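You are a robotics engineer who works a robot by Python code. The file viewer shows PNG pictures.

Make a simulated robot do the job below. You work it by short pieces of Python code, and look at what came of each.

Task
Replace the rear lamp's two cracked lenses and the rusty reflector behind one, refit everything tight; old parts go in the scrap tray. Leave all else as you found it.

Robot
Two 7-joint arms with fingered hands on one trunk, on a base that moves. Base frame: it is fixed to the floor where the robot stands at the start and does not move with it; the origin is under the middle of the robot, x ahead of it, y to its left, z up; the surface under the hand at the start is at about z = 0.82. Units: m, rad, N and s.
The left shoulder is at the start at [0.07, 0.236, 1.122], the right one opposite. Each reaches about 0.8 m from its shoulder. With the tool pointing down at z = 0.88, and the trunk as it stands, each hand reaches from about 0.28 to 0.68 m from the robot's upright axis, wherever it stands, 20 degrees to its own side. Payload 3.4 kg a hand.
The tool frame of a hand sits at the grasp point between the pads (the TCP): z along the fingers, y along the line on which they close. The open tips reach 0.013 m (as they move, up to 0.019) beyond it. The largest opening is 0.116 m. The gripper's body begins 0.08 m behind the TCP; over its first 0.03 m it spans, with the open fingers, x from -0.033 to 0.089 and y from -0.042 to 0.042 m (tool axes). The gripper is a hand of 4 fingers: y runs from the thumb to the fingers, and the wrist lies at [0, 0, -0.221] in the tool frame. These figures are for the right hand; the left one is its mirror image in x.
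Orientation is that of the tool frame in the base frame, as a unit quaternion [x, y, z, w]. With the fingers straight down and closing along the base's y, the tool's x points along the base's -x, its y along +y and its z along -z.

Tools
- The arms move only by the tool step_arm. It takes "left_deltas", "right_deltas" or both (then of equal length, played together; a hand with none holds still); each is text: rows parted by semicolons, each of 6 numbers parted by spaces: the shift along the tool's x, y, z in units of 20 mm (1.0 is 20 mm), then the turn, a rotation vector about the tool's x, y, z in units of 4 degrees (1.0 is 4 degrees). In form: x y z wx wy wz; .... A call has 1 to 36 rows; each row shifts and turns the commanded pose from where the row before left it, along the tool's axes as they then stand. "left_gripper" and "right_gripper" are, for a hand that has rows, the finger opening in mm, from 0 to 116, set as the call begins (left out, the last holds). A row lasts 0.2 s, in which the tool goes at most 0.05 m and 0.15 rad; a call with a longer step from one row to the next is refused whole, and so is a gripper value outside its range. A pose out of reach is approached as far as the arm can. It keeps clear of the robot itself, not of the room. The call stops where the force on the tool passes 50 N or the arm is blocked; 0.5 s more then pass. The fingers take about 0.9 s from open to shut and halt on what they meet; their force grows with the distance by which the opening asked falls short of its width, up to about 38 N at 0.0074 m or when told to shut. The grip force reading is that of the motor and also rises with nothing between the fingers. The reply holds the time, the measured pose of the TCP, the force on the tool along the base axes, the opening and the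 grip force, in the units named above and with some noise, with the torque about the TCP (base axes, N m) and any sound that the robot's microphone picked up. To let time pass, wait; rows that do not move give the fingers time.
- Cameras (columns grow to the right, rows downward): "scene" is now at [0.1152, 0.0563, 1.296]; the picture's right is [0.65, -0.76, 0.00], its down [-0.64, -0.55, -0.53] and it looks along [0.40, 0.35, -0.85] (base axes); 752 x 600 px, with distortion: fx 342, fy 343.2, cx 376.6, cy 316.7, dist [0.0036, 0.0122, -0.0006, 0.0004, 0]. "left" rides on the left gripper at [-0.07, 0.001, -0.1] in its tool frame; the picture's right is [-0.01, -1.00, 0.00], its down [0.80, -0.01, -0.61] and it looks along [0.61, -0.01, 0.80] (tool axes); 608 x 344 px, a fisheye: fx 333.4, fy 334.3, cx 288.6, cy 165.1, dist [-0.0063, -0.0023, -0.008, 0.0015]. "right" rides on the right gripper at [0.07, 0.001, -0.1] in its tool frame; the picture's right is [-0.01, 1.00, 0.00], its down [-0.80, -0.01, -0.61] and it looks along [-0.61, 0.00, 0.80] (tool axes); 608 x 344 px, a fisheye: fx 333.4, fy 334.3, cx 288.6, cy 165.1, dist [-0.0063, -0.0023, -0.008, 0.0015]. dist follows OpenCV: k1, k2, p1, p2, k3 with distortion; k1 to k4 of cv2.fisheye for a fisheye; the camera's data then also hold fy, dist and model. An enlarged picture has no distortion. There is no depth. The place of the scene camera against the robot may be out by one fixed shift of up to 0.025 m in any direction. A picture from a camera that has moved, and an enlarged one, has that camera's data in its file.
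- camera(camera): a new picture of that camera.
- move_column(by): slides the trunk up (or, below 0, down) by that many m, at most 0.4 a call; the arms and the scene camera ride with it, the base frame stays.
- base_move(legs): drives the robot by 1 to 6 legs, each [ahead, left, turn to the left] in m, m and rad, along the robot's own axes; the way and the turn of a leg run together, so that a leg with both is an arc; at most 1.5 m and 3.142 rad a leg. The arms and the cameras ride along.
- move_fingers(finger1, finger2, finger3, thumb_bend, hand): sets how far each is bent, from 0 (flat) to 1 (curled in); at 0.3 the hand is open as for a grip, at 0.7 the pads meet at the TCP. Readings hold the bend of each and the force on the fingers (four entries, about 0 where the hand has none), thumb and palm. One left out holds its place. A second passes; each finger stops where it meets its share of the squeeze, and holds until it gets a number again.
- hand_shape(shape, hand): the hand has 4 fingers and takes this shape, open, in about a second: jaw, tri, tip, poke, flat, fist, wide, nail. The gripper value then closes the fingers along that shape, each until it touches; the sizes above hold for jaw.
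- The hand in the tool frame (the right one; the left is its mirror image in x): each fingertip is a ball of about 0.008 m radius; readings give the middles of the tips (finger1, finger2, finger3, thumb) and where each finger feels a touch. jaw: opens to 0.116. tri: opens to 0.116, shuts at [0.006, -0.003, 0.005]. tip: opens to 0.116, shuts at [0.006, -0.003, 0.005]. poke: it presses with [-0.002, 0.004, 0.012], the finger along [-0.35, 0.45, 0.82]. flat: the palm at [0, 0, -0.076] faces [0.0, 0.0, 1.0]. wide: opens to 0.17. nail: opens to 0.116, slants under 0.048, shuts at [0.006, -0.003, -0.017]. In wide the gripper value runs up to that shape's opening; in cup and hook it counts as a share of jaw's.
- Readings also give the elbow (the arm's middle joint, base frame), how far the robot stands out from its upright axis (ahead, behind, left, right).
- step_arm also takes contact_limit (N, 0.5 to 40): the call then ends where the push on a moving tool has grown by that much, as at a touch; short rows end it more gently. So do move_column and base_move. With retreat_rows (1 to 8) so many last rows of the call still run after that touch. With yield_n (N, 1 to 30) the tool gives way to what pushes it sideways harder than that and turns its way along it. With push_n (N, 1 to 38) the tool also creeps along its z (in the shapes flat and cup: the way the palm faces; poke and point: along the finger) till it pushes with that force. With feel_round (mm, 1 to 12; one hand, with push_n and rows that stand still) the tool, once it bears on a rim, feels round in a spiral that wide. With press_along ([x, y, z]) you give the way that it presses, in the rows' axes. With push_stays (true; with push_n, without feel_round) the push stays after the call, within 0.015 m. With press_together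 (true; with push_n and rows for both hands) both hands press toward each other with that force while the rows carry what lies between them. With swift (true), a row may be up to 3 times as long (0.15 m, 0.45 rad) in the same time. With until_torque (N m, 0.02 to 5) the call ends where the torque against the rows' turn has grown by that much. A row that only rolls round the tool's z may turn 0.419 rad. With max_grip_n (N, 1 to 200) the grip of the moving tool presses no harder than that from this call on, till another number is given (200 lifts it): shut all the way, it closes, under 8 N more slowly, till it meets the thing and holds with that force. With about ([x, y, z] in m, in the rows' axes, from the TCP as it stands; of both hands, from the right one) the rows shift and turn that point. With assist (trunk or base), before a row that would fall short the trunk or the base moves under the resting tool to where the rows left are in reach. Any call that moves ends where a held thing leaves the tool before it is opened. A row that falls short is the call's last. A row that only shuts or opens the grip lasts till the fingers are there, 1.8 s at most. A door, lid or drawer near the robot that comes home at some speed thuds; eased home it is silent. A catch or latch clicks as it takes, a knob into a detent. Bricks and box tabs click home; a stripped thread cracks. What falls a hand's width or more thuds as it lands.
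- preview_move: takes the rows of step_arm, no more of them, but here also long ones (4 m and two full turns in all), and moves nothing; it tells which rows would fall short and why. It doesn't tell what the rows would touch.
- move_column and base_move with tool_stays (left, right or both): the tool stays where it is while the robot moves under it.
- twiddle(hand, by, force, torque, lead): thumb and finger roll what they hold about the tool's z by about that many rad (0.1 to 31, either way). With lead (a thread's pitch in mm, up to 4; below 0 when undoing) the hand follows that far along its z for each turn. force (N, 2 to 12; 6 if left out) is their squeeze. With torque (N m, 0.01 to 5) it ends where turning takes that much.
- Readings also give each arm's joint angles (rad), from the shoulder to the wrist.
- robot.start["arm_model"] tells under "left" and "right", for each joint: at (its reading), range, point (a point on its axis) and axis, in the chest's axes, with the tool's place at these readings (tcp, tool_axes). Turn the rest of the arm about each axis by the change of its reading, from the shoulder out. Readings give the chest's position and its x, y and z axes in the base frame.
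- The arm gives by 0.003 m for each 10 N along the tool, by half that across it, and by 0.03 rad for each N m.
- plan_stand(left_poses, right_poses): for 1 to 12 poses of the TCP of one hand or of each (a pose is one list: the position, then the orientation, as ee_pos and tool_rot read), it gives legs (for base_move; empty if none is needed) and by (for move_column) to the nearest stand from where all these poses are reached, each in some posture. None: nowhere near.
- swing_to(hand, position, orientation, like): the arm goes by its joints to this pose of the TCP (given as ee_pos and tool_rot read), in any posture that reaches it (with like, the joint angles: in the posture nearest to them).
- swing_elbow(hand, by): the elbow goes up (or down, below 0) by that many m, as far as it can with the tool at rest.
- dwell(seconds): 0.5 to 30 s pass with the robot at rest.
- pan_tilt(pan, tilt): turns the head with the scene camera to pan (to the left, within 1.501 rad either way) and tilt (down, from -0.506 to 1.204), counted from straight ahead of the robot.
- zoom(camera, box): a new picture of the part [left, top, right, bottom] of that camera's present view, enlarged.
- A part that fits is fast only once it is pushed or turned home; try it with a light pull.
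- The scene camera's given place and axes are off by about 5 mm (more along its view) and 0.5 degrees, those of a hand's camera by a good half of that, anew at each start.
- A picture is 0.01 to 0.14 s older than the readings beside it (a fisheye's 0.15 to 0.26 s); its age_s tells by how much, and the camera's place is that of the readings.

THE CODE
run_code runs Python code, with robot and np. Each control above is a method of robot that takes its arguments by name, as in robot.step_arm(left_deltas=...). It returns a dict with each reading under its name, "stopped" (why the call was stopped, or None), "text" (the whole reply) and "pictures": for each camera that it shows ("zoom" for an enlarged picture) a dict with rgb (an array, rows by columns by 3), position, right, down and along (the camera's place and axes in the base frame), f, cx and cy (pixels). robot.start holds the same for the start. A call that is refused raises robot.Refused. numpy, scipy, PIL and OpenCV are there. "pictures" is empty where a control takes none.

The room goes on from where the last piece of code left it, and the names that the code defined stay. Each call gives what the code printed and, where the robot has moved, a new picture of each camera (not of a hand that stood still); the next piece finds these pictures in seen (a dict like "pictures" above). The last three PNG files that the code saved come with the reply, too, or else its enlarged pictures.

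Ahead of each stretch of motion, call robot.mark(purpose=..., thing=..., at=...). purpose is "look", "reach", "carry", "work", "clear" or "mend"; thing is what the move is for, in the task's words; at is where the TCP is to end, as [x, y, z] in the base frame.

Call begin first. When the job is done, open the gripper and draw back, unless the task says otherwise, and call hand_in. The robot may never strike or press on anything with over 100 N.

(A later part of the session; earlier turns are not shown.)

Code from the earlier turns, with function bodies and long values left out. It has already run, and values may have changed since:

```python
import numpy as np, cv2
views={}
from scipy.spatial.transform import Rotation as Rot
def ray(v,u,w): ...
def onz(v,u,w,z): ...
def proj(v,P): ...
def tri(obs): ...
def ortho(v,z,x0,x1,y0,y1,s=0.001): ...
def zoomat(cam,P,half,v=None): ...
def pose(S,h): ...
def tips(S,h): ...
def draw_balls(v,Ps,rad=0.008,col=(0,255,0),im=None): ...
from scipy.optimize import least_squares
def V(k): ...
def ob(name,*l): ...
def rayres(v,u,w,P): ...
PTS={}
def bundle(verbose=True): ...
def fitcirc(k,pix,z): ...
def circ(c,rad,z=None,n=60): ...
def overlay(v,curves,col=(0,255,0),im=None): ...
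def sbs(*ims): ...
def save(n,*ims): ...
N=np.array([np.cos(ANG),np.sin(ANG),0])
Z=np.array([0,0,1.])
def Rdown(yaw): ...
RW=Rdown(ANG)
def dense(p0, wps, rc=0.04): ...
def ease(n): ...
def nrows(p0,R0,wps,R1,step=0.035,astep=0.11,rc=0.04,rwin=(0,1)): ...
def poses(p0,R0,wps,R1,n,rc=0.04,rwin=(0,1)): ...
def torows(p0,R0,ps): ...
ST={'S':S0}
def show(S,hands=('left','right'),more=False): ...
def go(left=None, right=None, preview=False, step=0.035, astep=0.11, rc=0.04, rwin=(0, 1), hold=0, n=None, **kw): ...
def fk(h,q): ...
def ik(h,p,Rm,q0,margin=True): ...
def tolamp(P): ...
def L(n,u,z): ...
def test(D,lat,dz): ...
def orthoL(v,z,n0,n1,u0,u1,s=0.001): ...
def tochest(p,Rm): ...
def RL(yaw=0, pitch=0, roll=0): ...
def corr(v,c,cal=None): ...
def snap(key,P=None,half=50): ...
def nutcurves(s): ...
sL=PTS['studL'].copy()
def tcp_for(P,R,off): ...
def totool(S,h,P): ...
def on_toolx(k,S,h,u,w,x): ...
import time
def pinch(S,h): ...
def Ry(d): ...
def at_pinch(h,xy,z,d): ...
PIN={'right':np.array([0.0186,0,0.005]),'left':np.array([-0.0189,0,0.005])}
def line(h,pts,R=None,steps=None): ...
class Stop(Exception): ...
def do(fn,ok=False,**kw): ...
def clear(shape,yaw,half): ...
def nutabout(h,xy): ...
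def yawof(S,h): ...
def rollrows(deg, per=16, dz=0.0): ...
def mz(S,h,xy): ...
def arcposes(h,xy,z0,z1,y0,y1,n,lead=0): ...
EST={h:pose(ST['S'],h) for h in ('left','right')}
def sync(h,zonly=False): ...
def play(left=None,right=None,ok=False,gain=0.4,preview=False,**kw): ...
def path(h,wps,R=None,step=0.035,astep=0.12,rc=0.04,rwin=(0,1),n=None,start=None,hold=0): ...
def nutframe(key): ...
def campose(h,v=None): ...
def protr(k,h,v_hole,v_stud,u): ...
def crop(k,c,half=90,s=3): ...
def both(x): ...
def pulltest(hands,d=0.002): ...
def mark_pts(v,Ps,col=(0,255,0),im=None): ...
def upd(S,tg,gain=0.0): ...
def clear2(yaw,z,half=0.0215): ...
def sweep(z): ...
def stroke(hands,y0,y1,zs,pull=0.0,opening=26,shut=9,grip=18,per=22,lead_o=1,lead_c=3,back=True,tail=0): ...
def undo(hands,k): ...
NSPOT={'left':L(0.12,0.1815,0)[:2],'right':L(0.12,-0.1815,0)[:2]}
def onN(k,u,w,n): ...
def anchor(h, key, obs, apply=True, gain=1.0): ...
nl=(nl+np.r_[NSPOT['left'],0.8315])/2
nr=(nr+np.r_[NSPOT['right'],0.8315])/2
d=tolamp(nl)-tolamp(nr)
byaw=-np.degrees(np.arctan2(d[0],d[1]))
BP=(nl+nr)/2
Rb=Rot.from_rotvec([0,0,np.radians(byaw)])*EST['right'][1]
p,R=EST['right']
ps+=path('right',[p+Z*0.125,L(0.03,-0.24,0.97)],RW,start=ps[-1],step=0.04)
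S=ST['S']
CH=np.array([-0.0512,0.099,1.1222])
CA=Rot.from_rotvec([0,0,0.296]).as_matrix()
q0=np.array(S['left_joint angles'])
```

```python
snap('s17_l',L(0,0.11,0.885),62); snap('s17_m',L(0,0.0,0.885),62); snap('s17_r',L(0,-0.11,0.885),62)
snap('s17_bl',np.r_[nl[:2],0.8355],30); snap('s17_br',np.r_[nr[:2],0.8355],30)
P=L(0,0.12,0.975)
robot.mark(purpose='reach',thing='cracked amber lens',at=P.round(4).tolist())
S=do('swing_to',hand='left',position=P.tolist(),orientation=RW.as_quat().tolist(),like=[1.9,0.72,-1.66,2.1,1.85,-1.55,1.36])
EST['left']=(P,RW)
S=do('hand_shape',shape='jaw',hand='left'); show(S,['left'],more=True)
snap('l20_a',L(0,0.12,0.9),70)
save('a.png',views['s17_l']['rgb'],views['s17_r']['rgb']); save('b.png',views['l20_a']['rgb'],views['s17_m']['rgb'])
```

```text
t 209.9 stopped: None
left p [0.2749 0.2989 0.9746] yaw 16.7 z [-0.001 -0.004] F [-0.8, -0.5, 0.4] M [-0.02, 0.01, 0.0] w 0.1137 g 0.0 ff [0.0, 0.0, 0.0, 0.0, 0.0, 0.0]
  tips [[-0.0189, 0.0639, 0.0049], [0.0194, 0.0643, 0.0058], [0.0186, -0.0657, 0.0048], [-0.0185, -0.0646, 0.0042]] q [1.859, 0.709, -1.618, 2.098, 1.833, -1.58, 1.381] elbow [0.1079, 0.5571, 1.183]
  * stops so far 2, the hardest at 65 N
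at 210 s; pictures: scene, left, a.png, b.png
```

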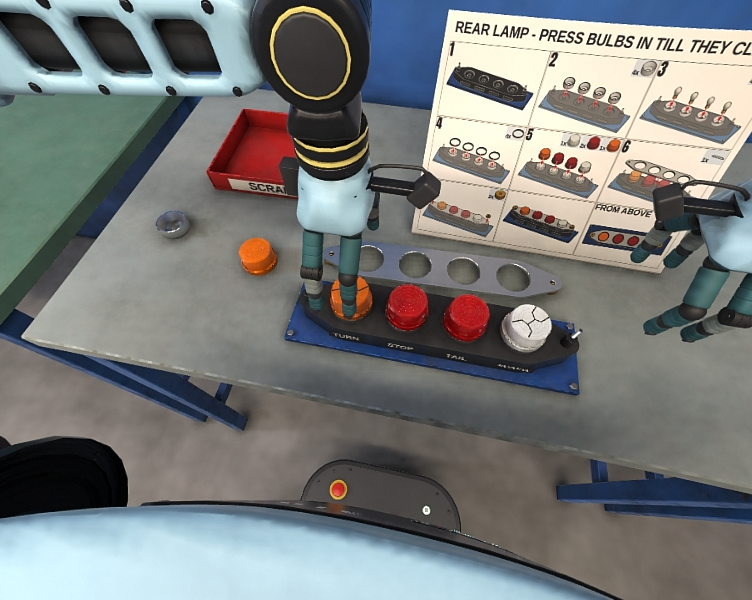

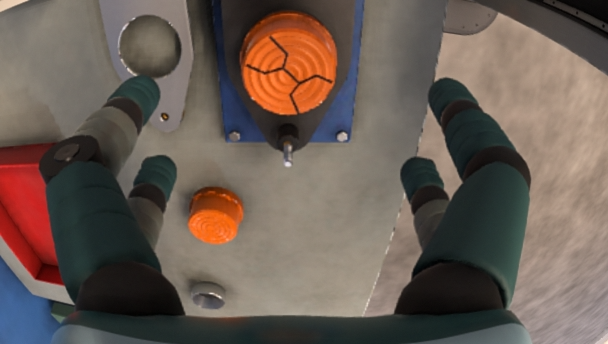

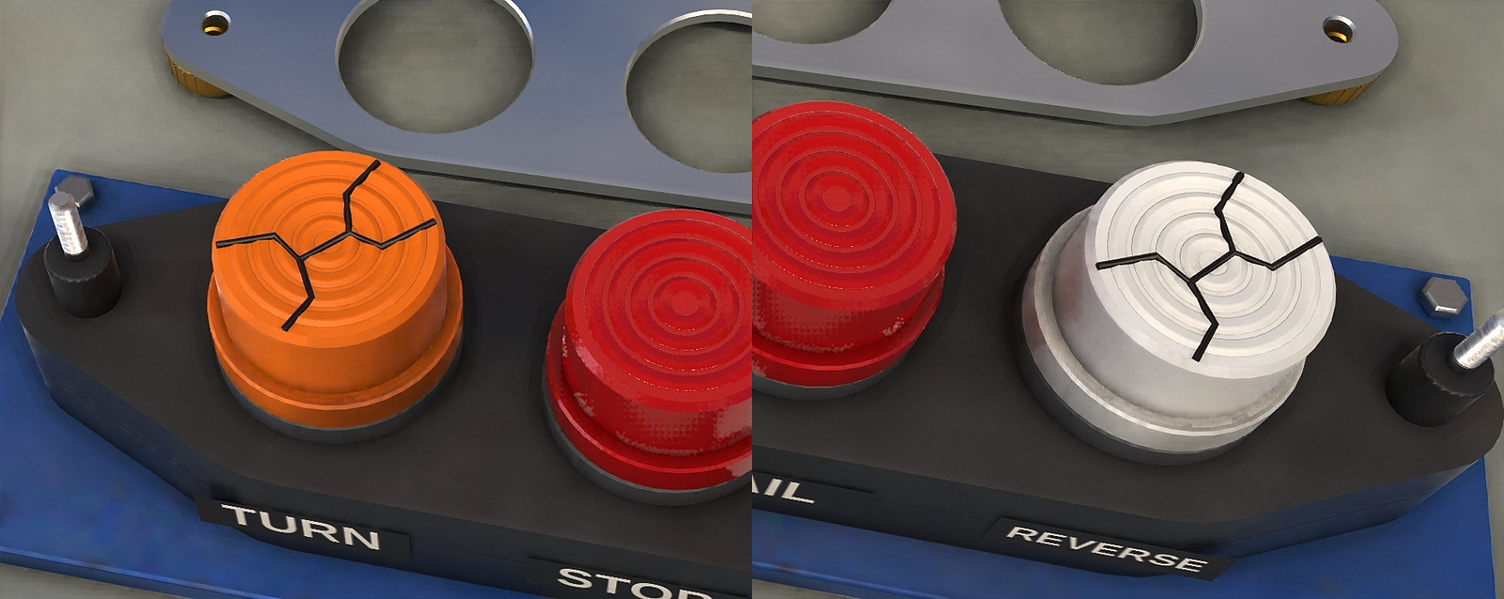

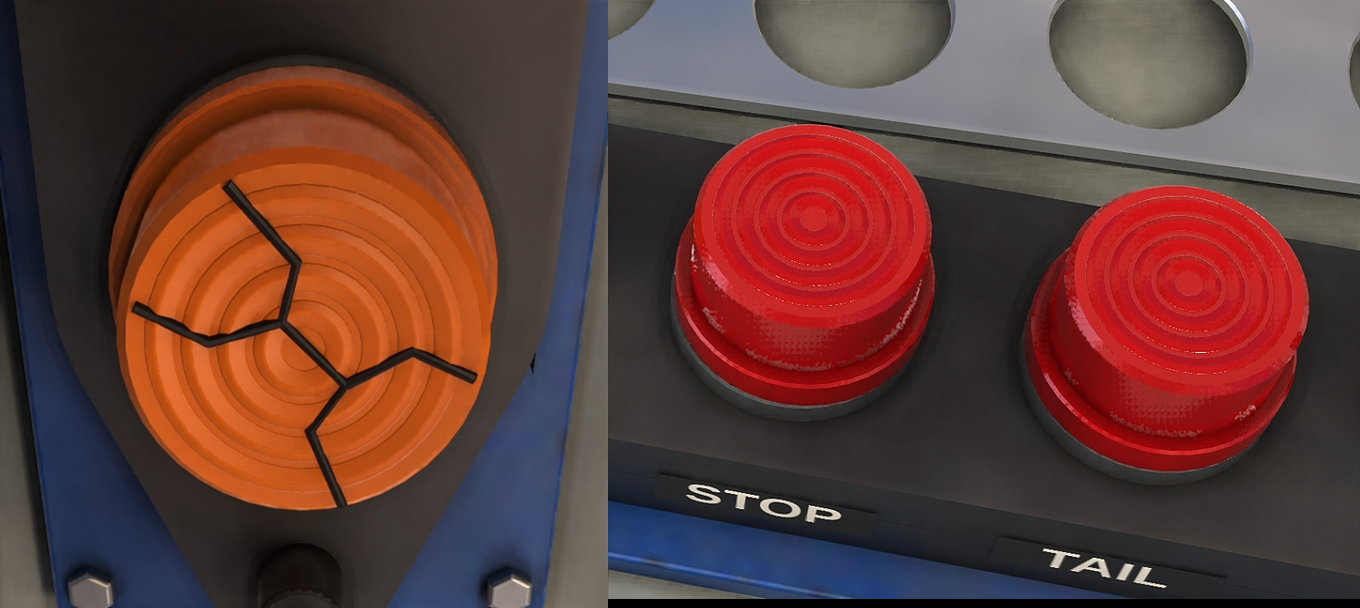

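```python
print(tolamp(onz(V('l20_a'),303,341,0.9053)))
anchor('left','l20_a',[(303,341,L(0,0.12,0.9053))])
robot.mark(purpose='reach',thing='cracked amber lens',at=L(0,0.12,0.8985).round(4).tolist())
S=play(left=path('left',[L(0,0.12,0.8985)],RW,step=0.022),left_gripper=62); show(S,['left'])
snap('l21_raw')
S=play(left=[EST['left']]*5,left_gripper=20,max_grip_n=7); show(S,['left'],more=True)
```

```text
[0.0003 0.1192 0.9053]
anchor left seen shift [-0.4848  0.655 ] EST correction mm [-1.2443 -0.1148] dz 0.4
t 211.6 stopped: None
left p [0.2741 0.2997 0.8989] yaw 16.8 z [ 0.002 -0.001] F [-0.3, 0.2, -0.1] M [0.02, 0.01, -0.02] w 0.057 g 0.0 ff [0.1, 0.0, 0.0, 0.1, 0.0, 0.0]
  * left joints allow a turn about the tool's z of [4.363, -1.571]
  * stops so far 2, the hardest at 65 N
t 213.1 stopped: None
left p [0.2741 0.2992 0.8984] yaw 16.8 z [ 0.002 -0.001] F [-0.3, 0.4, 0.1] M [0.0, 0.03, -0.01] w 0.0363 g 4.9 ff [4.2, 3.8, 3.9, 0.0, 4.0, 0.1]
  tips [[-0.019, 0.0272, 0.0035], [0.019, 0.0257, 0.0044], [0.0192, -0.0247, 0.0037], [-0.019, -0.0257, 0.0035]] q [1.719, 0.71, -1.728, 2.136, 1.63, -1.459, 1.41] elbow [0.1151, 0.5573, 1.152]
  * left_mean force [-0.04, -0.07, 0.09]
  * left_touch [[-0.0153, 0.0216, 0.0037], [0.0148, 0.0199, 0.0033], [0.0154, -0.0204, 0.0043], [-0.015, -0.0199, 0.0039]]
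  * right_mean force [-0.1, -0.01, 0.01]
  * left joints allow a turn about the tool's z of [4.363, -1.571]
  * stops so far 2, the hardest at 65 N
at 213 s; pictures: scene, left
```

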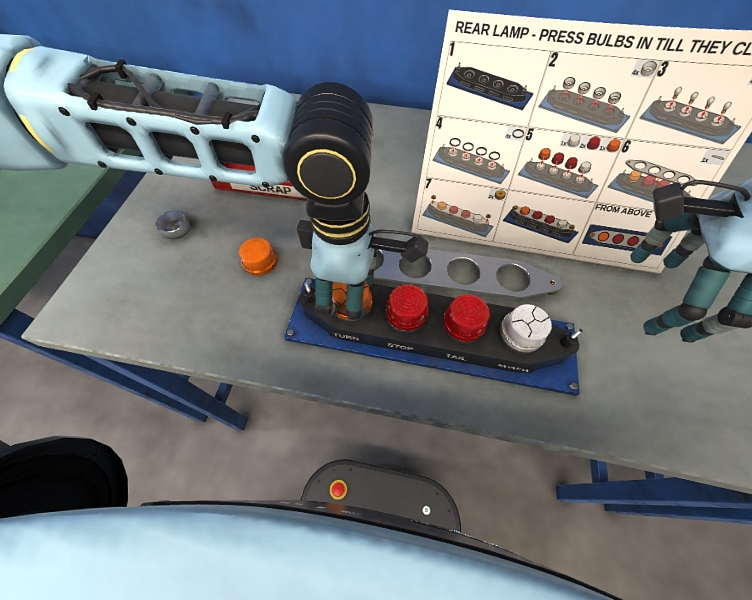

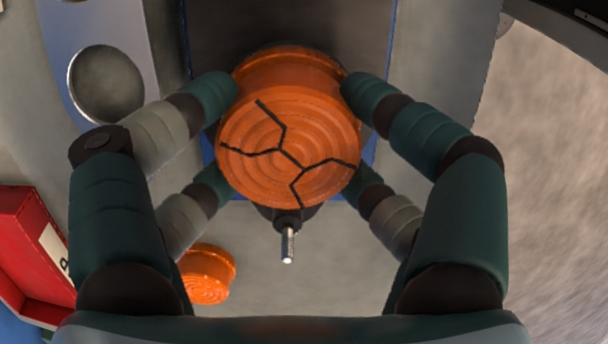

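```python
snap('l22_held')
for nm,uv in [('NL',(142,351)),('NR',(454,389)),('FL',(235,194))]: print(nm,tolamp(onz(V('s4_z1'),*uv,0.862)))
for nm,uv in [('NLb',(162,391)),('NRb',(461,429)),('FLin',(250,236))]: print(nm,tolamp(onz(V('s4_z1'),*uv,0.823)))
p,R=EST['left']
ps=[(p+Z*d,R) for d in (0.003,0.009,0.018,0.030,0.044)]
RT=RL(90,12,0); T1=L(0.28,0.29,0.875)
ps+=path('left',[p+Z*0.075,L(0.27,0.285,0.95),T1],RT,start=ps[-1],rwin=(0.05,0.85),step=0.04,astep=0.14)
if play(left=ps,preview=True):
    robot.mark(purpose='carry',thing='cracked amber lens to the scrap tray',at=L(0.28,0.29,0.853).round(4).tolist())
    S=play(left=ps); show(S,['left'],more=True)
    snap('s18_a',L(0,0.12,0.885),35); save('a.png',views['s18_a']['rgb'])
```

```text
NL [0.2255 0.451  0.862 ]
NR [0.2328 0.2148 0.862 ]
FL [0.4222 0.4562 0.862 ]
NLb [0.2274 0.4533 0.823 ]
NRb [0.2343 0.2143 0.823 ]
FLin [0.4251 0.4573 0.823 ]
22 every row is in reach
t 218.1 stopped: None
left p [0.4932 0.5445 0.8744] yaw 107.0 z [0.196 0.059] F [-0.4, 0.6, 0.0] M [0.02, 0.02, 0.02] w 0.0347 g 5.1 ff [4.5, 3.9, 4.2, 0.1, 4.6, 0.0]
  tips [[-0.0187, 0.0268, 0.0055], [0.0192, 0.0259, 0.0043], [0.0191, -0.0255, 0.005], [-0.018, -0.0243, 0.0051]] q [1.587, 0.569, -1.723, 0.974, 1.58, -1.267, 1.986] elbow [0.1431, 0.5342, 1.1208]
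  * left_touch [[-0.015, 0.0213, 0.0047], [0.0151, 0.0206, 0.0051], [0.0151, -0.0193, 0.005], [-0.0149, -0.0202, 0.0047]]
  * left joints allow a turn about the tool's z of [4.887, -1.047]
  * stops so far 2, the hardest at 65 N
at 218 s; pictures: scene, left, a.png
```

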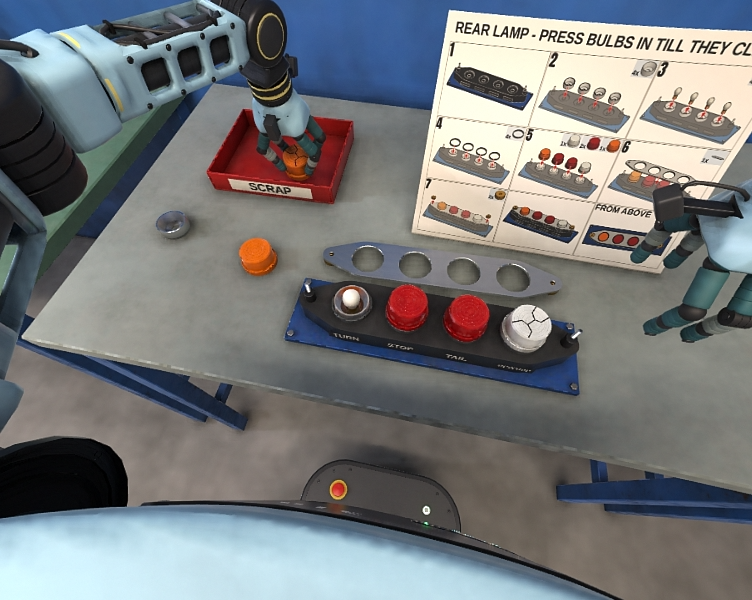

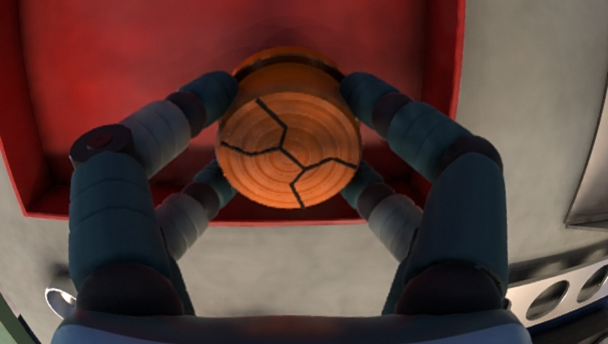

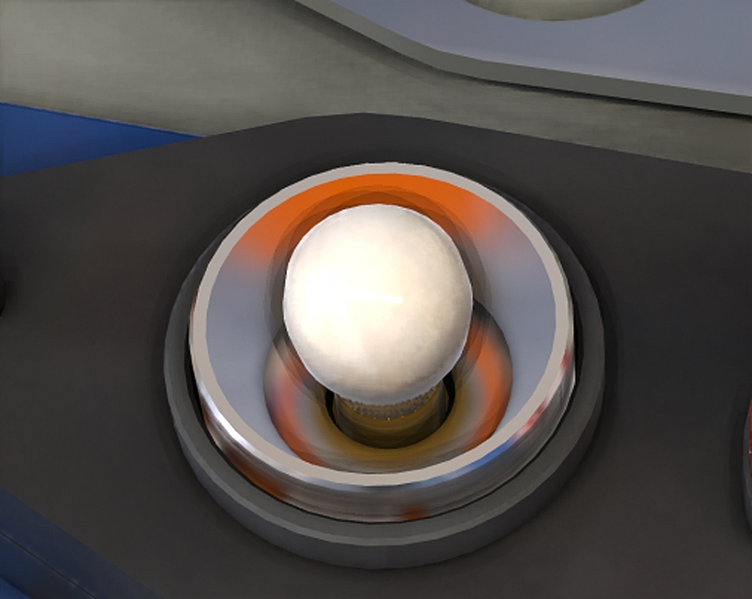

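```python
S=play(left=[(L(0.28,0.29,z),RT) for z in (0.868,0.862,0.858,0.855,0.853,0.851,0.849)],contact_limit=2.5,ok=True); show(S,['left'])
p,R=EST['left']
ps=[(p+Z*0.0005,R)]*3+[(p+Z*0.008-N*0.002,R),(p+Z*0.025-N*0.005,R)]
RWH=Ry(0)
ps+=path('left',[p+Z*0.10-N*0.02,L(0.03,0.02,0.97),L(0,-0.12,0.965)],RWH,start=ps[-1],rwin=(0.08,0.9),step=0.045,astep=0.14,rc=0.06)
psr=path('right',[L(0.04,-0.37,0.97)],RW,n=12)
if play(left=ps,right=psr,preview=True):
    robot.mark(purpose='reach',thing='cracked white lens',at=L(0,-0.12,0.8985).round(4).tolist())
    S=play(left=ps,right=psr,left_gripper=56); show(S,more=True)
    snap('l23_w',L(0,-0.12,0.9),70); save('a.png',views['l23_w']['rgb'])
```

```text
t 220.3 stopped: stopped in row 7 (left hand): the force on the tool changed by as much as was asked; the commanded pose now lies on the row's line, as far along as the tool got
left p [0.493  0.5439 0.8523] yaw 107.0 z [0.194 0.059] F [-0.1, 0.1, -0.4] M [0.03, 0.0, 0.03] w 0.035 g 5.7 ff [5.0, 4.9, 5.0, 0.1, 4.9, 0.1]
  * left_touch [[-0.0141, 0.0214, 0.004], [0.0142, 0.0205, 0.0048], [0.0147, -0.0205, 0.0051], [-0.0155, -0.0203, 0.0041]]
  * left joints allow a turn about the tool's z of [4.887, -1.047]
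  * stops so far 2, the hardest at 65 N
  * stopped in row 7 (left hand) the force on the tool changed by as much as was asked; the commanded pose now lies on the row's line, as far along as the tool got
22 every row is in reach
t 226.0 stopped: None
left p [0.3444 0.0707 0.9648] yaw 16.7 z [0.002 0.006] F [-0.4, 1.0, -0.2] M [0.01, -0.04, 0.0] w 0.0557 g 0.1 ff [0.1, 0.0, 0.1, 0.2, 0.0, 0.0]
  tips [[-0.0192, 0.0364, 0.005], [0.0192, 0.036, 0.0044], [0.0188, -0.0361, 0.004], [-0.0187, -0.0357, 0.0055]] q [1.798, -0.175, -1.588, 1.356, 1.796, -1.567, 1.522] elbow [0.2138, 0.3459, 1.1832]
right p [ 0.4551 -0.1572  0.9692] yaw 17.0 z [-0.004  0.001] F [0.1, -0.1, 0.2] M [0.04, 0.02, 0.05] w 0.0789 g 0.0 ff [0.0, 0.0, 0.1, 0.0, 0.0, 0.0]
  tips [[0.0187, 0.0476, 0.0053], [-0.0183, 0.0481, 0.0041], [-0.0196, -0.0487, 0.005], [0.0196, -0.0472, 0.0038]] q [1.571, 1.44, -1.358, 1.913, 1.644, -1.77, 0.482] elbow [0.2218, -0.3423, 1.1258]
  * left joints allow a turn about the tool's z of [4.538, -1.571]
  * right joints allow a turn about the tool's z of [2.443, -3.491]
  * stops so far 2, the hardest at 65 N
at 226 s; pictures: scene, right, left, a.png
```

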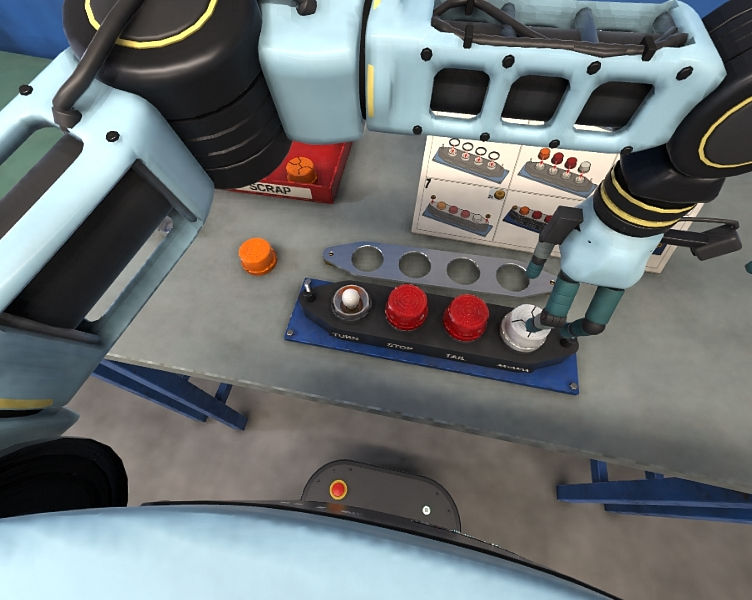

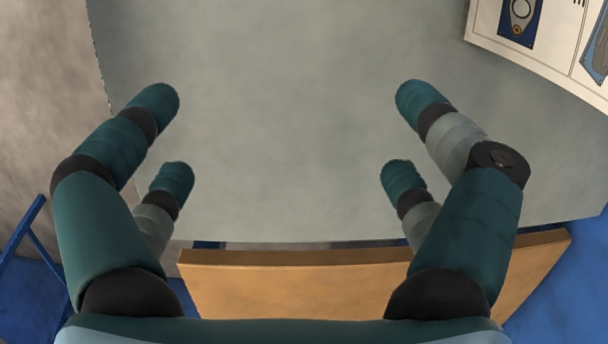

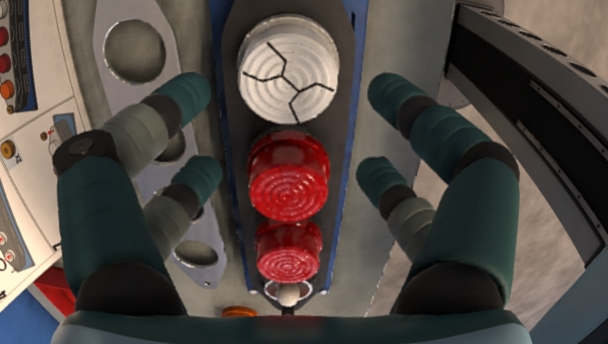

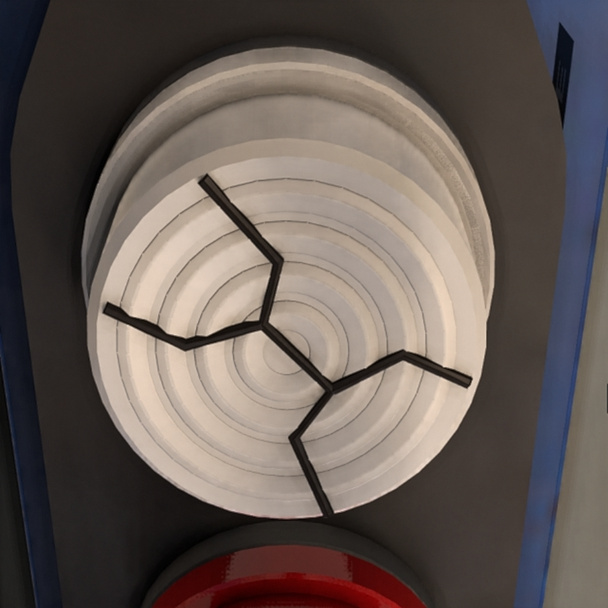

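```python
print(tolamp(onz(V('l23_w'),286,349,0.9053)))
anchor('left','l23_w',[(286,349,L(0,-0.12,0.9053))])
S=play(left=path('left',[L(0,-0.12,0.8985)],RW,step=0.022)); show(S,['left'])
S=play(left=[EST['left']]*4,left_gripper=20,max_grip_n=7); show(S,['left'])
ff=S['left_finger forces']
if min(ff[0],ff[1],ff[2],ff[4])>1.0:
    p,R=EST['left']
    ps=[(p+Z*d,R) for d in (0.003,0.009,0.018,0.030,0.044)]
    RT2=RL(90,14,0); T2=L(0.28,0.38,0.875)
    ps+=path('left',[p+Z*0.075,L(0.04,0.08,0.97),L(0.27,0.37,0.95),T2],RT2,start=ps[-1],rwin=(0.05,0.85),step=0.045,astep=0.14,rc=0.05)
    if play(left=ps,preview=True):
        robot.mark(purpose='carry',thing='cracked white lens to the scrap tray',at=L(0.28,0.38,0.853).round(4).tolist())
        S=play(left=ps); show(S,['left'],more=True)
        snap('s19_w',L(0,-0.12,0.885),35); save('a.png',views['s19_w']['rgb'])
```

```text
[ 0.0021 -0.1198  0.9053]
anchor left seen shift [-1.9839 -0.7864] EST correction mm [-2.0838 -1.8286] dz -1.0
t 227.5 stopped: None
left p [0.3432 0.0718 0.8974] yaw 16.7 z [0.003 0.   ] F [-0.5, -0.2, 0.5] M [0.0, -0.06, 0.03] w 0.0557 g 0.0 ff [0.1, 0.0, 0.1, 0.0, 0.0, 0.0]
  * left joints allow a turn about the tool's z of [4.538, -1.396]
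  * stops so far 2, the hardest at 65 N
t 228.9 stopped: None
left p [0.3433 0.0718 0.8973] yaw 16.7 z [ 0.003 -0.002] F [1.0, -0.5, 0.0] M [0.0, 0.0, -0.02] w 0.0364 g 4.9 ff [3.6, 3.1, 2.6, 0.0, 4.1, 0.1]
  * left_mean force [0.07, -0.1, 0.2]
  * left_touch [[-0.0147, 0.0215, 0.0057], [0.0147, 0.0203, 0.0037], [0.0145, -0.0202, 0.0037], [-0.0155, -0.0202, 0.0042]]
  * right_mean force [0.04, 0.03, 0.18]
  * left joints allow a turn about the tool's z of [4.538, -1.396]
  * stops so far 2, the hardest at 65 N
23 every row is in reach
t 234.7 stopped: None
left p [0.4674 0.6323 0.8748] yaw 106.8 z [0.232 0.07 ] F [0.0, -0.1, 0.2] M [0.01, 0.02, -0.02] w 0.0366 g 4.5 ff [3.8, 3.8, 3.0, 0.0, 4.3, 0.0]
  tips [[-0.0193, 0.0257, 0.0045], [0.0189, 0.0257, 0.0044], [0.019, -0.0252, 0.0032], [-0.019, -0.0244, 0.0037]] q [1.587, 0.703, -1.735, 0.909, 1.625, -1.216, 1.777] elbow [0.1183, 0.5567, 1.1207]
  * left_touch [[-0.0149, 0.0208, 0.0037], [0.0159, 0.0203, 0.0039], [0.0146, -0.0202, 0.0037], [-0.0155, -0.0203, 0.0032]]
  * left joints allow a turn about the tool's z of [4.712, -1.222]
  * stops so far 2, the hardest at 65 N
at 235 s; pictures: scene, left, a.png
```

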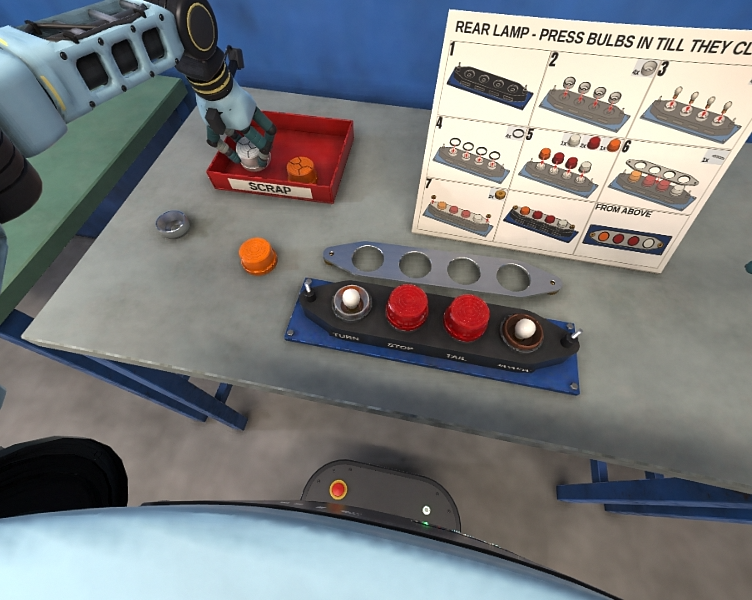

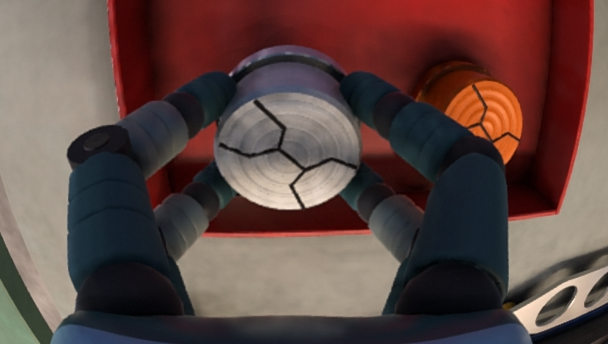

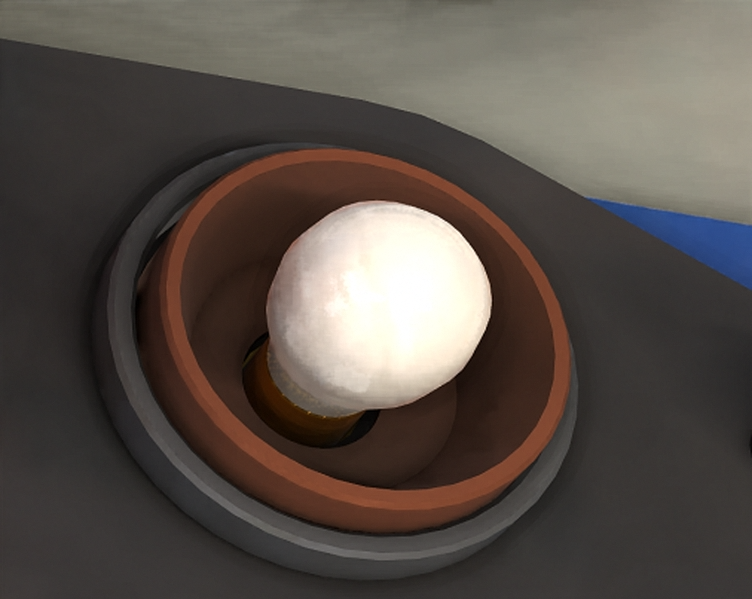

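```python
snap('s19_a',L(0,0.12,0.885),35); snap('s19_amb',PTS['newamb'],35); snap('s19_ref',PTS['newref'],30)
S=play(left=[(L(0.28,0.38,z),RT2) for z in (0.868,0.862,0.858,0.855,0.853,0.851,0.849)],contact_limit=2.5,ok=True); show(S,['left'])
p,R=EST['left']
ps=[(p+Z*0.0005,R)]*3+[(p+Z*0.008-N*0.002,R),(p+Z*0.025-N*0.005,R)]
NA=PTS['newamb'].copy()
ps+=path('left',[p+Z*0.085-N*0.02,[NA[0],NA[1],0.93],[NA[0],NA[1],0.91]],RW,start=ps[-1],rwin=(0.1,0.95),step=0.045,astep=0.14,rc=0.04)
PIN['right']=np.array([0.0188,0,0.0045])
psr=path('right',[at_pinch('right',L(0,-0.12,0),0.945,0)],RW,n=14)
if play(left=ps,right=psr,preview=True):
    robot.mark(purpose='reach',thing='new amber lens',at=[float(NA[0]),float(NA[1]),0.846])
    S=play(left=ps,right=psr,left_gripper=56,right_gripper=36); show(S,more=True)
    snap('l24_a',NA,70); snap('r24_b',L(0,-0.12,0.885),75); save('a.png',views['l24_a']['rgb'],views['r24_b']['rgb'])
```

```text
t 237.1 stopped: stopped in row 7 (left hand): the force on the tool changed by as much as was asked; the commanded pose now lies on the row's line, as far along as the tool got
left p [0.4676 0.6285 0.8515] yaw 106.8 z [0.232 0.07 ] F [0.2, -0.8, 0.2] M [-0.01, 0.0, 0.02] w 0.0367 g 6.1 ff [4.6, 4.7, 4.1, 0.1, 6.1, 0.1]
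  * left_touch [[-0.0148, 0.0208, 0.0038], [0.0151, 0.0201, 0.0042], [0.015, -0.02, 0.0045], [-0.0148, -0.0206, 0.0038]]
  * left joints allow a turn about the tool's z of [4.712, -1.222]
  * stops so far 2, the hardest at 65 N
  * stopped in row 7 (left hand) the force on the tool changed by as much as was asked; the commanded pose now lies on the row's line, as far along as the tool got
21 every row is in reach
t 242.4 stopped: None
left p [0.2952 0.4999 0.9104] yaw 17.1 z [-0.     0.003] F [0.4, 0.1, -0.5] M [0.02, -0.02, 0.02] w 0.0558 g 0.0 ff [0.1, 0.0, 0.0, 0.1, 0.1, 0.0]
  tips [[-0.0195, 0.0345, 0.0044], [0.0189, 0.0356, 0.0037], [0.0197, -0.0352, 0.0039], [-0.0186, -0.036, 0.0032]] q [1.723, 1.138, -1.716, 1.906, 1.627, -1.546, 0.764] elbow [0.0075, 0.6098, 1.1382]
right p [0.3491 0.0521 0.95  ] yaw 17.0 z [-0.004  0.001] F [0.0, 0.5, -0.5] M [-0.01, 0.03, 0.01] w 0.0338 g 0.0 ff [0.1, 0.0, 0.1, 0.0, 0.1, 0.0]
  tips [[0.0195, 0.027, 0.0056], [-0.0188, 0.0262, 0.0052], [-0.0182, -0.0262, 0.0051], [0.0192, -0.026, 0.0046]] q [1.569, 0.939, -1.396, 2.206, 1.674, -1.709, 1.276] elbow [0.3185, -0.249, 1.1219]
  * left joints allow a turn about the tool's z of [3.665, -2.094]
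  * right joints allow a turn about the tool's z of [1.745, -4.189]
  * stops so far 2, the hardest at 65 N
at 242 s; pictures: scene, right, left, a.png
```

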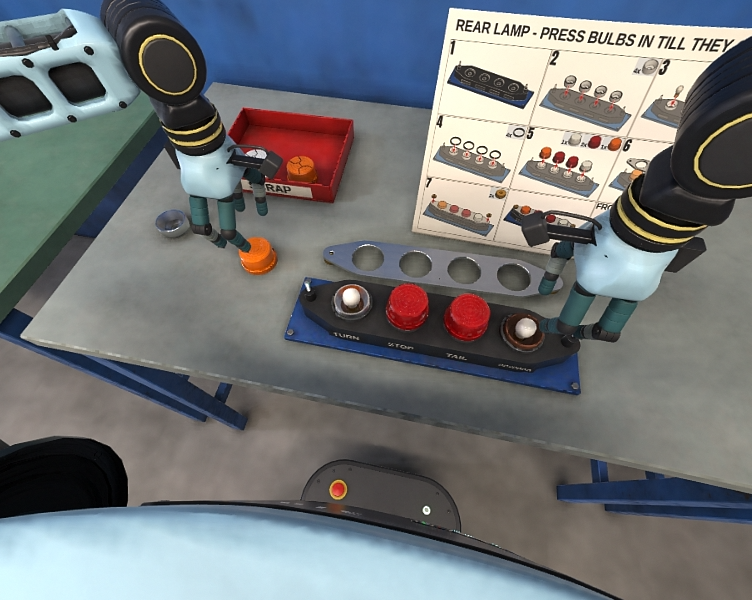

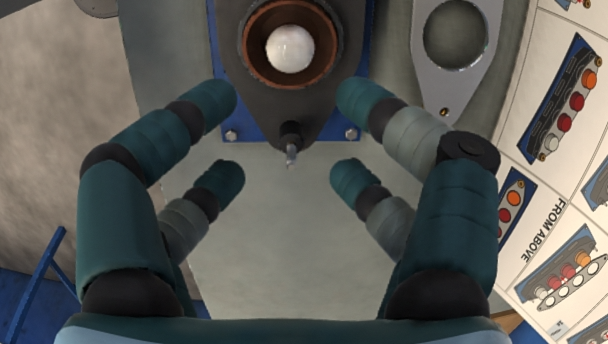

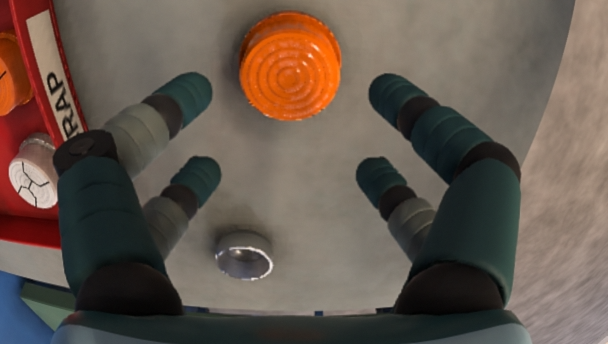

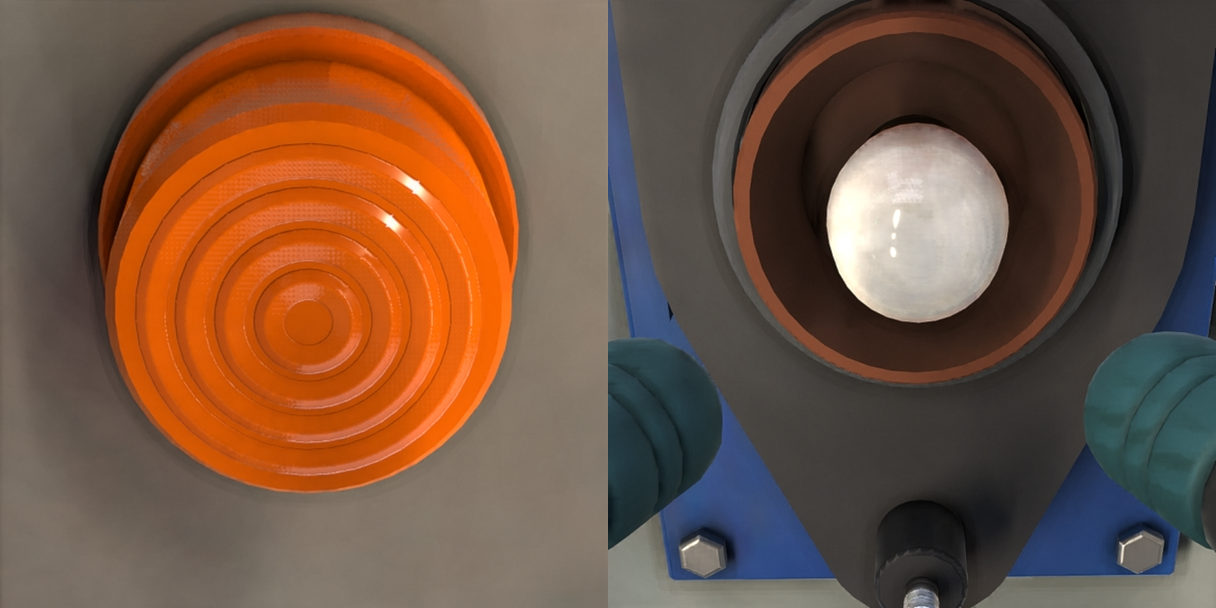

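```python
def fitring(obs,x0):
    def f(x):
        out=[]
        for k,pix in obs:
            for u,w in pix:
                P=onz(V(k),u,w,x[2]); out.append(np.linalg.norm(P[:2]-x[:2])-x[3])
        return np.array(out)*1000
    r=least_squares(f,x0,x_scale=0.001); return tolamp(r.x[:3]),round(r.x[3],4),round(float(np.std(r.fun)),2)
c0=L(0,-0.12,0.884)
rimS=[(165,300),(172,250),(215,181),(310,150),(400,170),(500,240),(560,320),(571,370),(550,440),(490,490),(420,505),(330,490),(240,440),(185,370)]
rimR=[(126,200),(152,95),(222,35),(307,15),(402,38),(467,110),(488,205),(462,300),(392,365),(312,383),(222,360),(152,290)]
print('rim',fitring([('s19_w',rimS),('r24_b',rimR)],np.r_[c0,0.022]))
print('bulb',tolamp(tri([(V('s19_w'),380,304),(V('r24_b'),310,222)])[0]))
B=tri([(V('s19_w'),380,304),(V('r24_b'),310,222)])[0]
o,d1=ray(V('r24_b'),219,222); _,d2=ray(V('r24_b'),401,222); print('bulb dia',np.linalg.norm(B-o)*np.arccos(d1@d2))
for z in (0.87,0.874,0.878,0.882,0.886,0.89):
    c,rr,e=fitcirc('s19_w',rimS,z); c2,rr2,e2=fitcirc('r24_b',rimR,z); print(z,tolamp(np.r_[c,z])[:2],rr,tolamp(np.r_[c2,z])[:2],rr2)
print('stud in r24',tolamp(onz(V('r24_b'),313,590,0.886)))
def wc(c,l): return [circ(c,r_,z) for r_,z in l]
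l=[(0.0225,0.884),(0.028,0.874),(0.024,0.874),(0.028,0.869)]
save('a.png',overlay(V('s19_w'),wc(c0,l)),overlay(V('r24_b'),wc(c0,l)))
snap('l24_ref',PTS['newref'],40)
nr_=PTS['newref']; l=[(0.0225,0.840),(0.0225,0.8255),(0.019,0.8215)]
save('b.png',overlay(V('s19_ref'),wc(nr_,l)),overlay(V('l24_ref'),wc(nr_,l)))
```

```text
rim (array([ 0.0001, -0.1203,  0.8794]), np.float64(0.0252), 0.83)
bulb [ 0.0005 -0.12    0.8848]
bulb dia 0.02500868772128137
0.87 [ 0.0054 -0.1232] 0.0254 [ 0.0001 -0.124 ] 0.027
0.874 [ 0.0031 -0.1217] 0.0251 [ 0.0001 -0.1228] 0.0264
0.878 [ 0.0009 -0.1202] 0.0249 [ 0.0001 -0.1216] 0.0258
0.882 [-0.0014 -0.1187] 0.0247 [ 0.0001 -0.1204] 0.0252
0.886 [-0.0037 -0.1172] 0.0244 [ 0.0002 -0.1192] 0.0246
0.89 [-0.0059 -0.1157] 0.0242 [ 0.0002 -0.118 ] 0.024
stud in r24 [ 0.0005 -0.1806  0.886 ]
at 242 s; pictures: a.png, b.png
```

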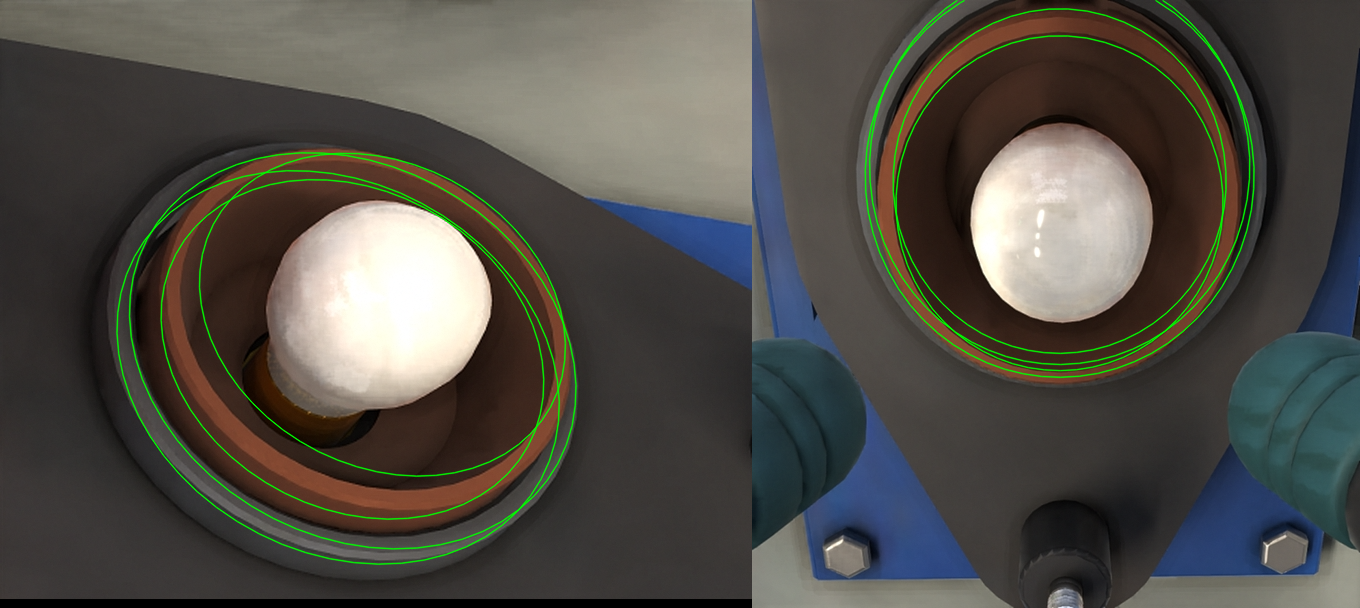

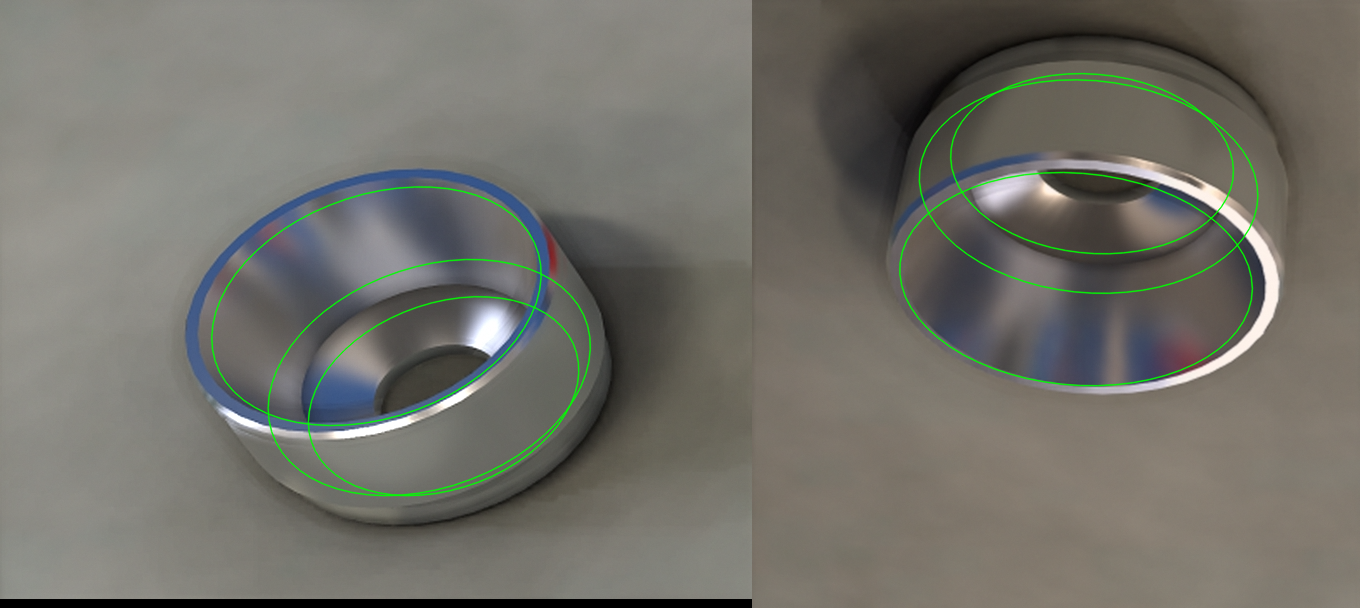

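```python
c0=L(0.0001,-0.1203,0.88)
l=[(0.025,0.8794),(0.0295,0.8728),(0.026,0.8728),(0.030,0.868)]
ca=L(0,0.12,0.88)
save('a.png',overlay(V('s19_w'),wc(c0,l)),overlay(V('s19_a'),wc(ca,l)))
rim2=[(186,335),(220,260),(310,195),(420,168),(510,195),(549,265),(520,345),(440,405),(330,438),(235,415)]
rim3=[(887-752,255),(930-752,195),(1010-752,160),(1080-752,152),(1180-752,172),(1255-752,222),(1283-752,290),(1240-752,355),(1160-752,388),(1100-752,394),(1000-752,378),(915-752,325)]
print('new reflector rim',fitring([('s19_ref',rim2),('l24_ref',rim3)],np.r_[nr_,0.025]))
for z in (0.838,0.840,0.842,0.844): 
    c,rr,e=fitcirc('s19_ref',rim2,z); c2,rr2,e2=fitcirc('l24_ref',rim3,z); print(z,tolamp(np.r_[c,z])[:2],rr,tolamp(np.r_[c2,z])[:2],rr2)
print('new amber',tolamp(onz(V('l24_a'),308,323,0.8535)),tolamp(NA))
top=[(106,300),(160,175),(300,102),(450,175),(514,310),(450,440),(310,492),(170,440)]
for z in (0.850,0.852,0.854,0.856): print(z,fitcirc('l24_a',top,z))
top0=[(87,340),(150,195),(290,138),(430,205),(487,345),(430,462),(290,518),(150,470)]
for z in (0.9023,0.9043): print(z,fitcirc('l23_w',top0,z))
```

```text
new reflector rim (array([0.1164, 0.4791, 0.84  ]), np.float64(0.0251), 0.99)
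0.838 [0.1188 0.4821] 0.0251 [0.116 0.481] 0.0255
0.84 [0.1172 0.4802] 0.025 [0.1155 0.4781] 0.0252
0.842 [0.1157 0.4783] 0.0248 [0.1151 0.4753] 0.0249
0.844 [0.1141 0.4763] 0.0247 [0.1147 0.4725] 0.0246
new amber [0.0779 0.3033 0.8535] [0.0782 0.3045 0.8525]
0.85 (array([0.2948, 0.4988]), np.float64(0.0258), 0.0005)
0.852 (array([0.2951, 0.498 ]), np.float64(0.0255), 0.0005)
0.854 (array([0.2954, 0.4972]), np.float64(0.0252), 0.0005)
0.856 (array([0.2956, 0.4964]), np.float64(0.0248), 0.0005)
0.9023 (array([0.3455, 0.0722]), np.float64(0.0261), 0.0003)
0.9043 (array([0.3457, 0.0714]), np.float64(0.0258), 0.0003)
at 242 s; pictures: a.png
```

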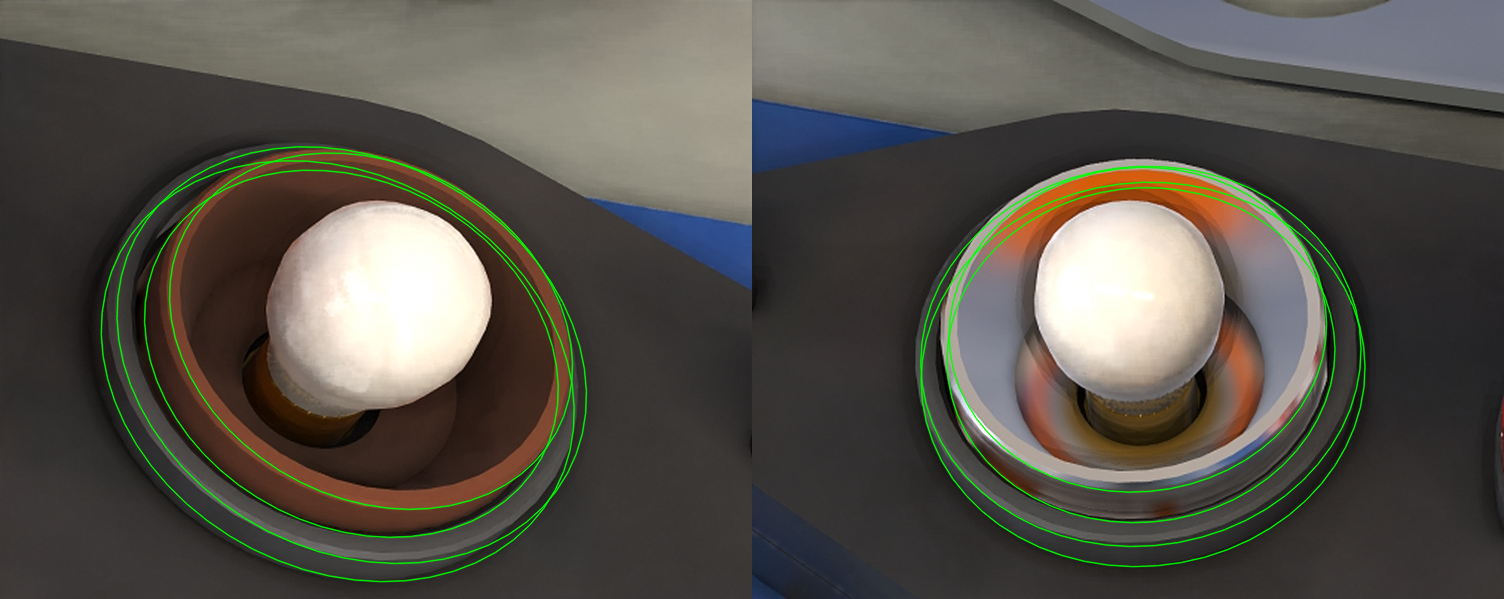

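```python
NA=L(0.078,0.304,0.8535)
anchor('left','l24_a',[(308,323,NA)])
S=play(left=path('left',[[NA[0],NA[1],0.8467]],RW,step=0.022))
S=play(left=[EST['left']]*4,left_gripper=20,max_grip_n=7); show(S,['left'])
ff=S['left_finger forces']
if min(ff[0],ff[1],ff[2],ff[4])>1.0:
    p,R=EST['left']
    ps=path('left',[[p[0],p[1],0.95],L(0,0.12,0.95),L(0,0.12,0.912)],RW,step=0.035,rc=0.025,hold=1)
    robot.mark(purpose='carry',thing='new amber lens onto the TURN seat',at=L(0,0.12,0.8985).round(4).tolist())
    S=play(left=ps); show(S,['left'])
    time.sleep(0.5)
    snap('l25_raw'); snap('l25_st',sL,30); snap('s20_a',L(0,0.12,0.885),35)
    save('a.png',views['l25_st']['rgb'],views['s20_a']['rgb'])
    save('b.png',cv2.resize(views['l25_raw']['rgb'][20:290,170:410],None,fx=3,fy=3,interpolation=cv2.INTER_CUBIC),cv2.resize(views['l22_held']['rgb'][20:290,170:410],None,fx=3,fy=3,interpolation=cv2.INTER_CUBIC))
```

```text
anchor left seen shift [-0.0798  0.6782] EST correction mm [-1.2213  0.3074] dz 0.3
t 245.0 stopped: None
left p [0.2951 0.5002 0.8458] yaw 17.1 z [-0.     0.003] F [-0.5, -0.6, 0.8] M [0.0, -0.02, 0.02] w 0.0361 g 7.0 ff [6.1, 4.3, 5.7, 0.1, 4.2, 0.0]
  * left_mean force [-0.01, -0.03, 0.23]
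  * left_touch [[-0.0162, 0.02, 0.0037], [0.0156, 0.0207, 0.0044], [0.0163, -0.0207, 0.0046], [-0.0149, -0.0211, 0.0042]]
  * right_mean force [0.12, 0.21, -0.19]
  * left joints allow a turn about the tool's z of [3.665, -2.094]
  * stops so far 2, the hardest at 65 N
t 247.9 stopped: None
left p [0.275  0.2989 0.9123] yaw 17.1 z [-0.002  0.001] F [0.3, -1.2, -0.9] M [-0.02, 0.0, -0.01] w 0.0361 g 7.0 ff [6.0, 4.5, 5.7, 0.0, 4.3, 0.1]
  * left_touch [[-0.016, 0.0207, 0.0041], [0.0149, 0.0207, 0.0043], [0.0157, -0.0214, 0.0046], [-0.0156, -0.0211, 0.0045]]
  * left joints allow a turn about the tool's z of [4.363, -1.571]
  * stops so far 2, the hardest at 65 N
at 248 s; pictures: scene, left, a.png, b.png
```

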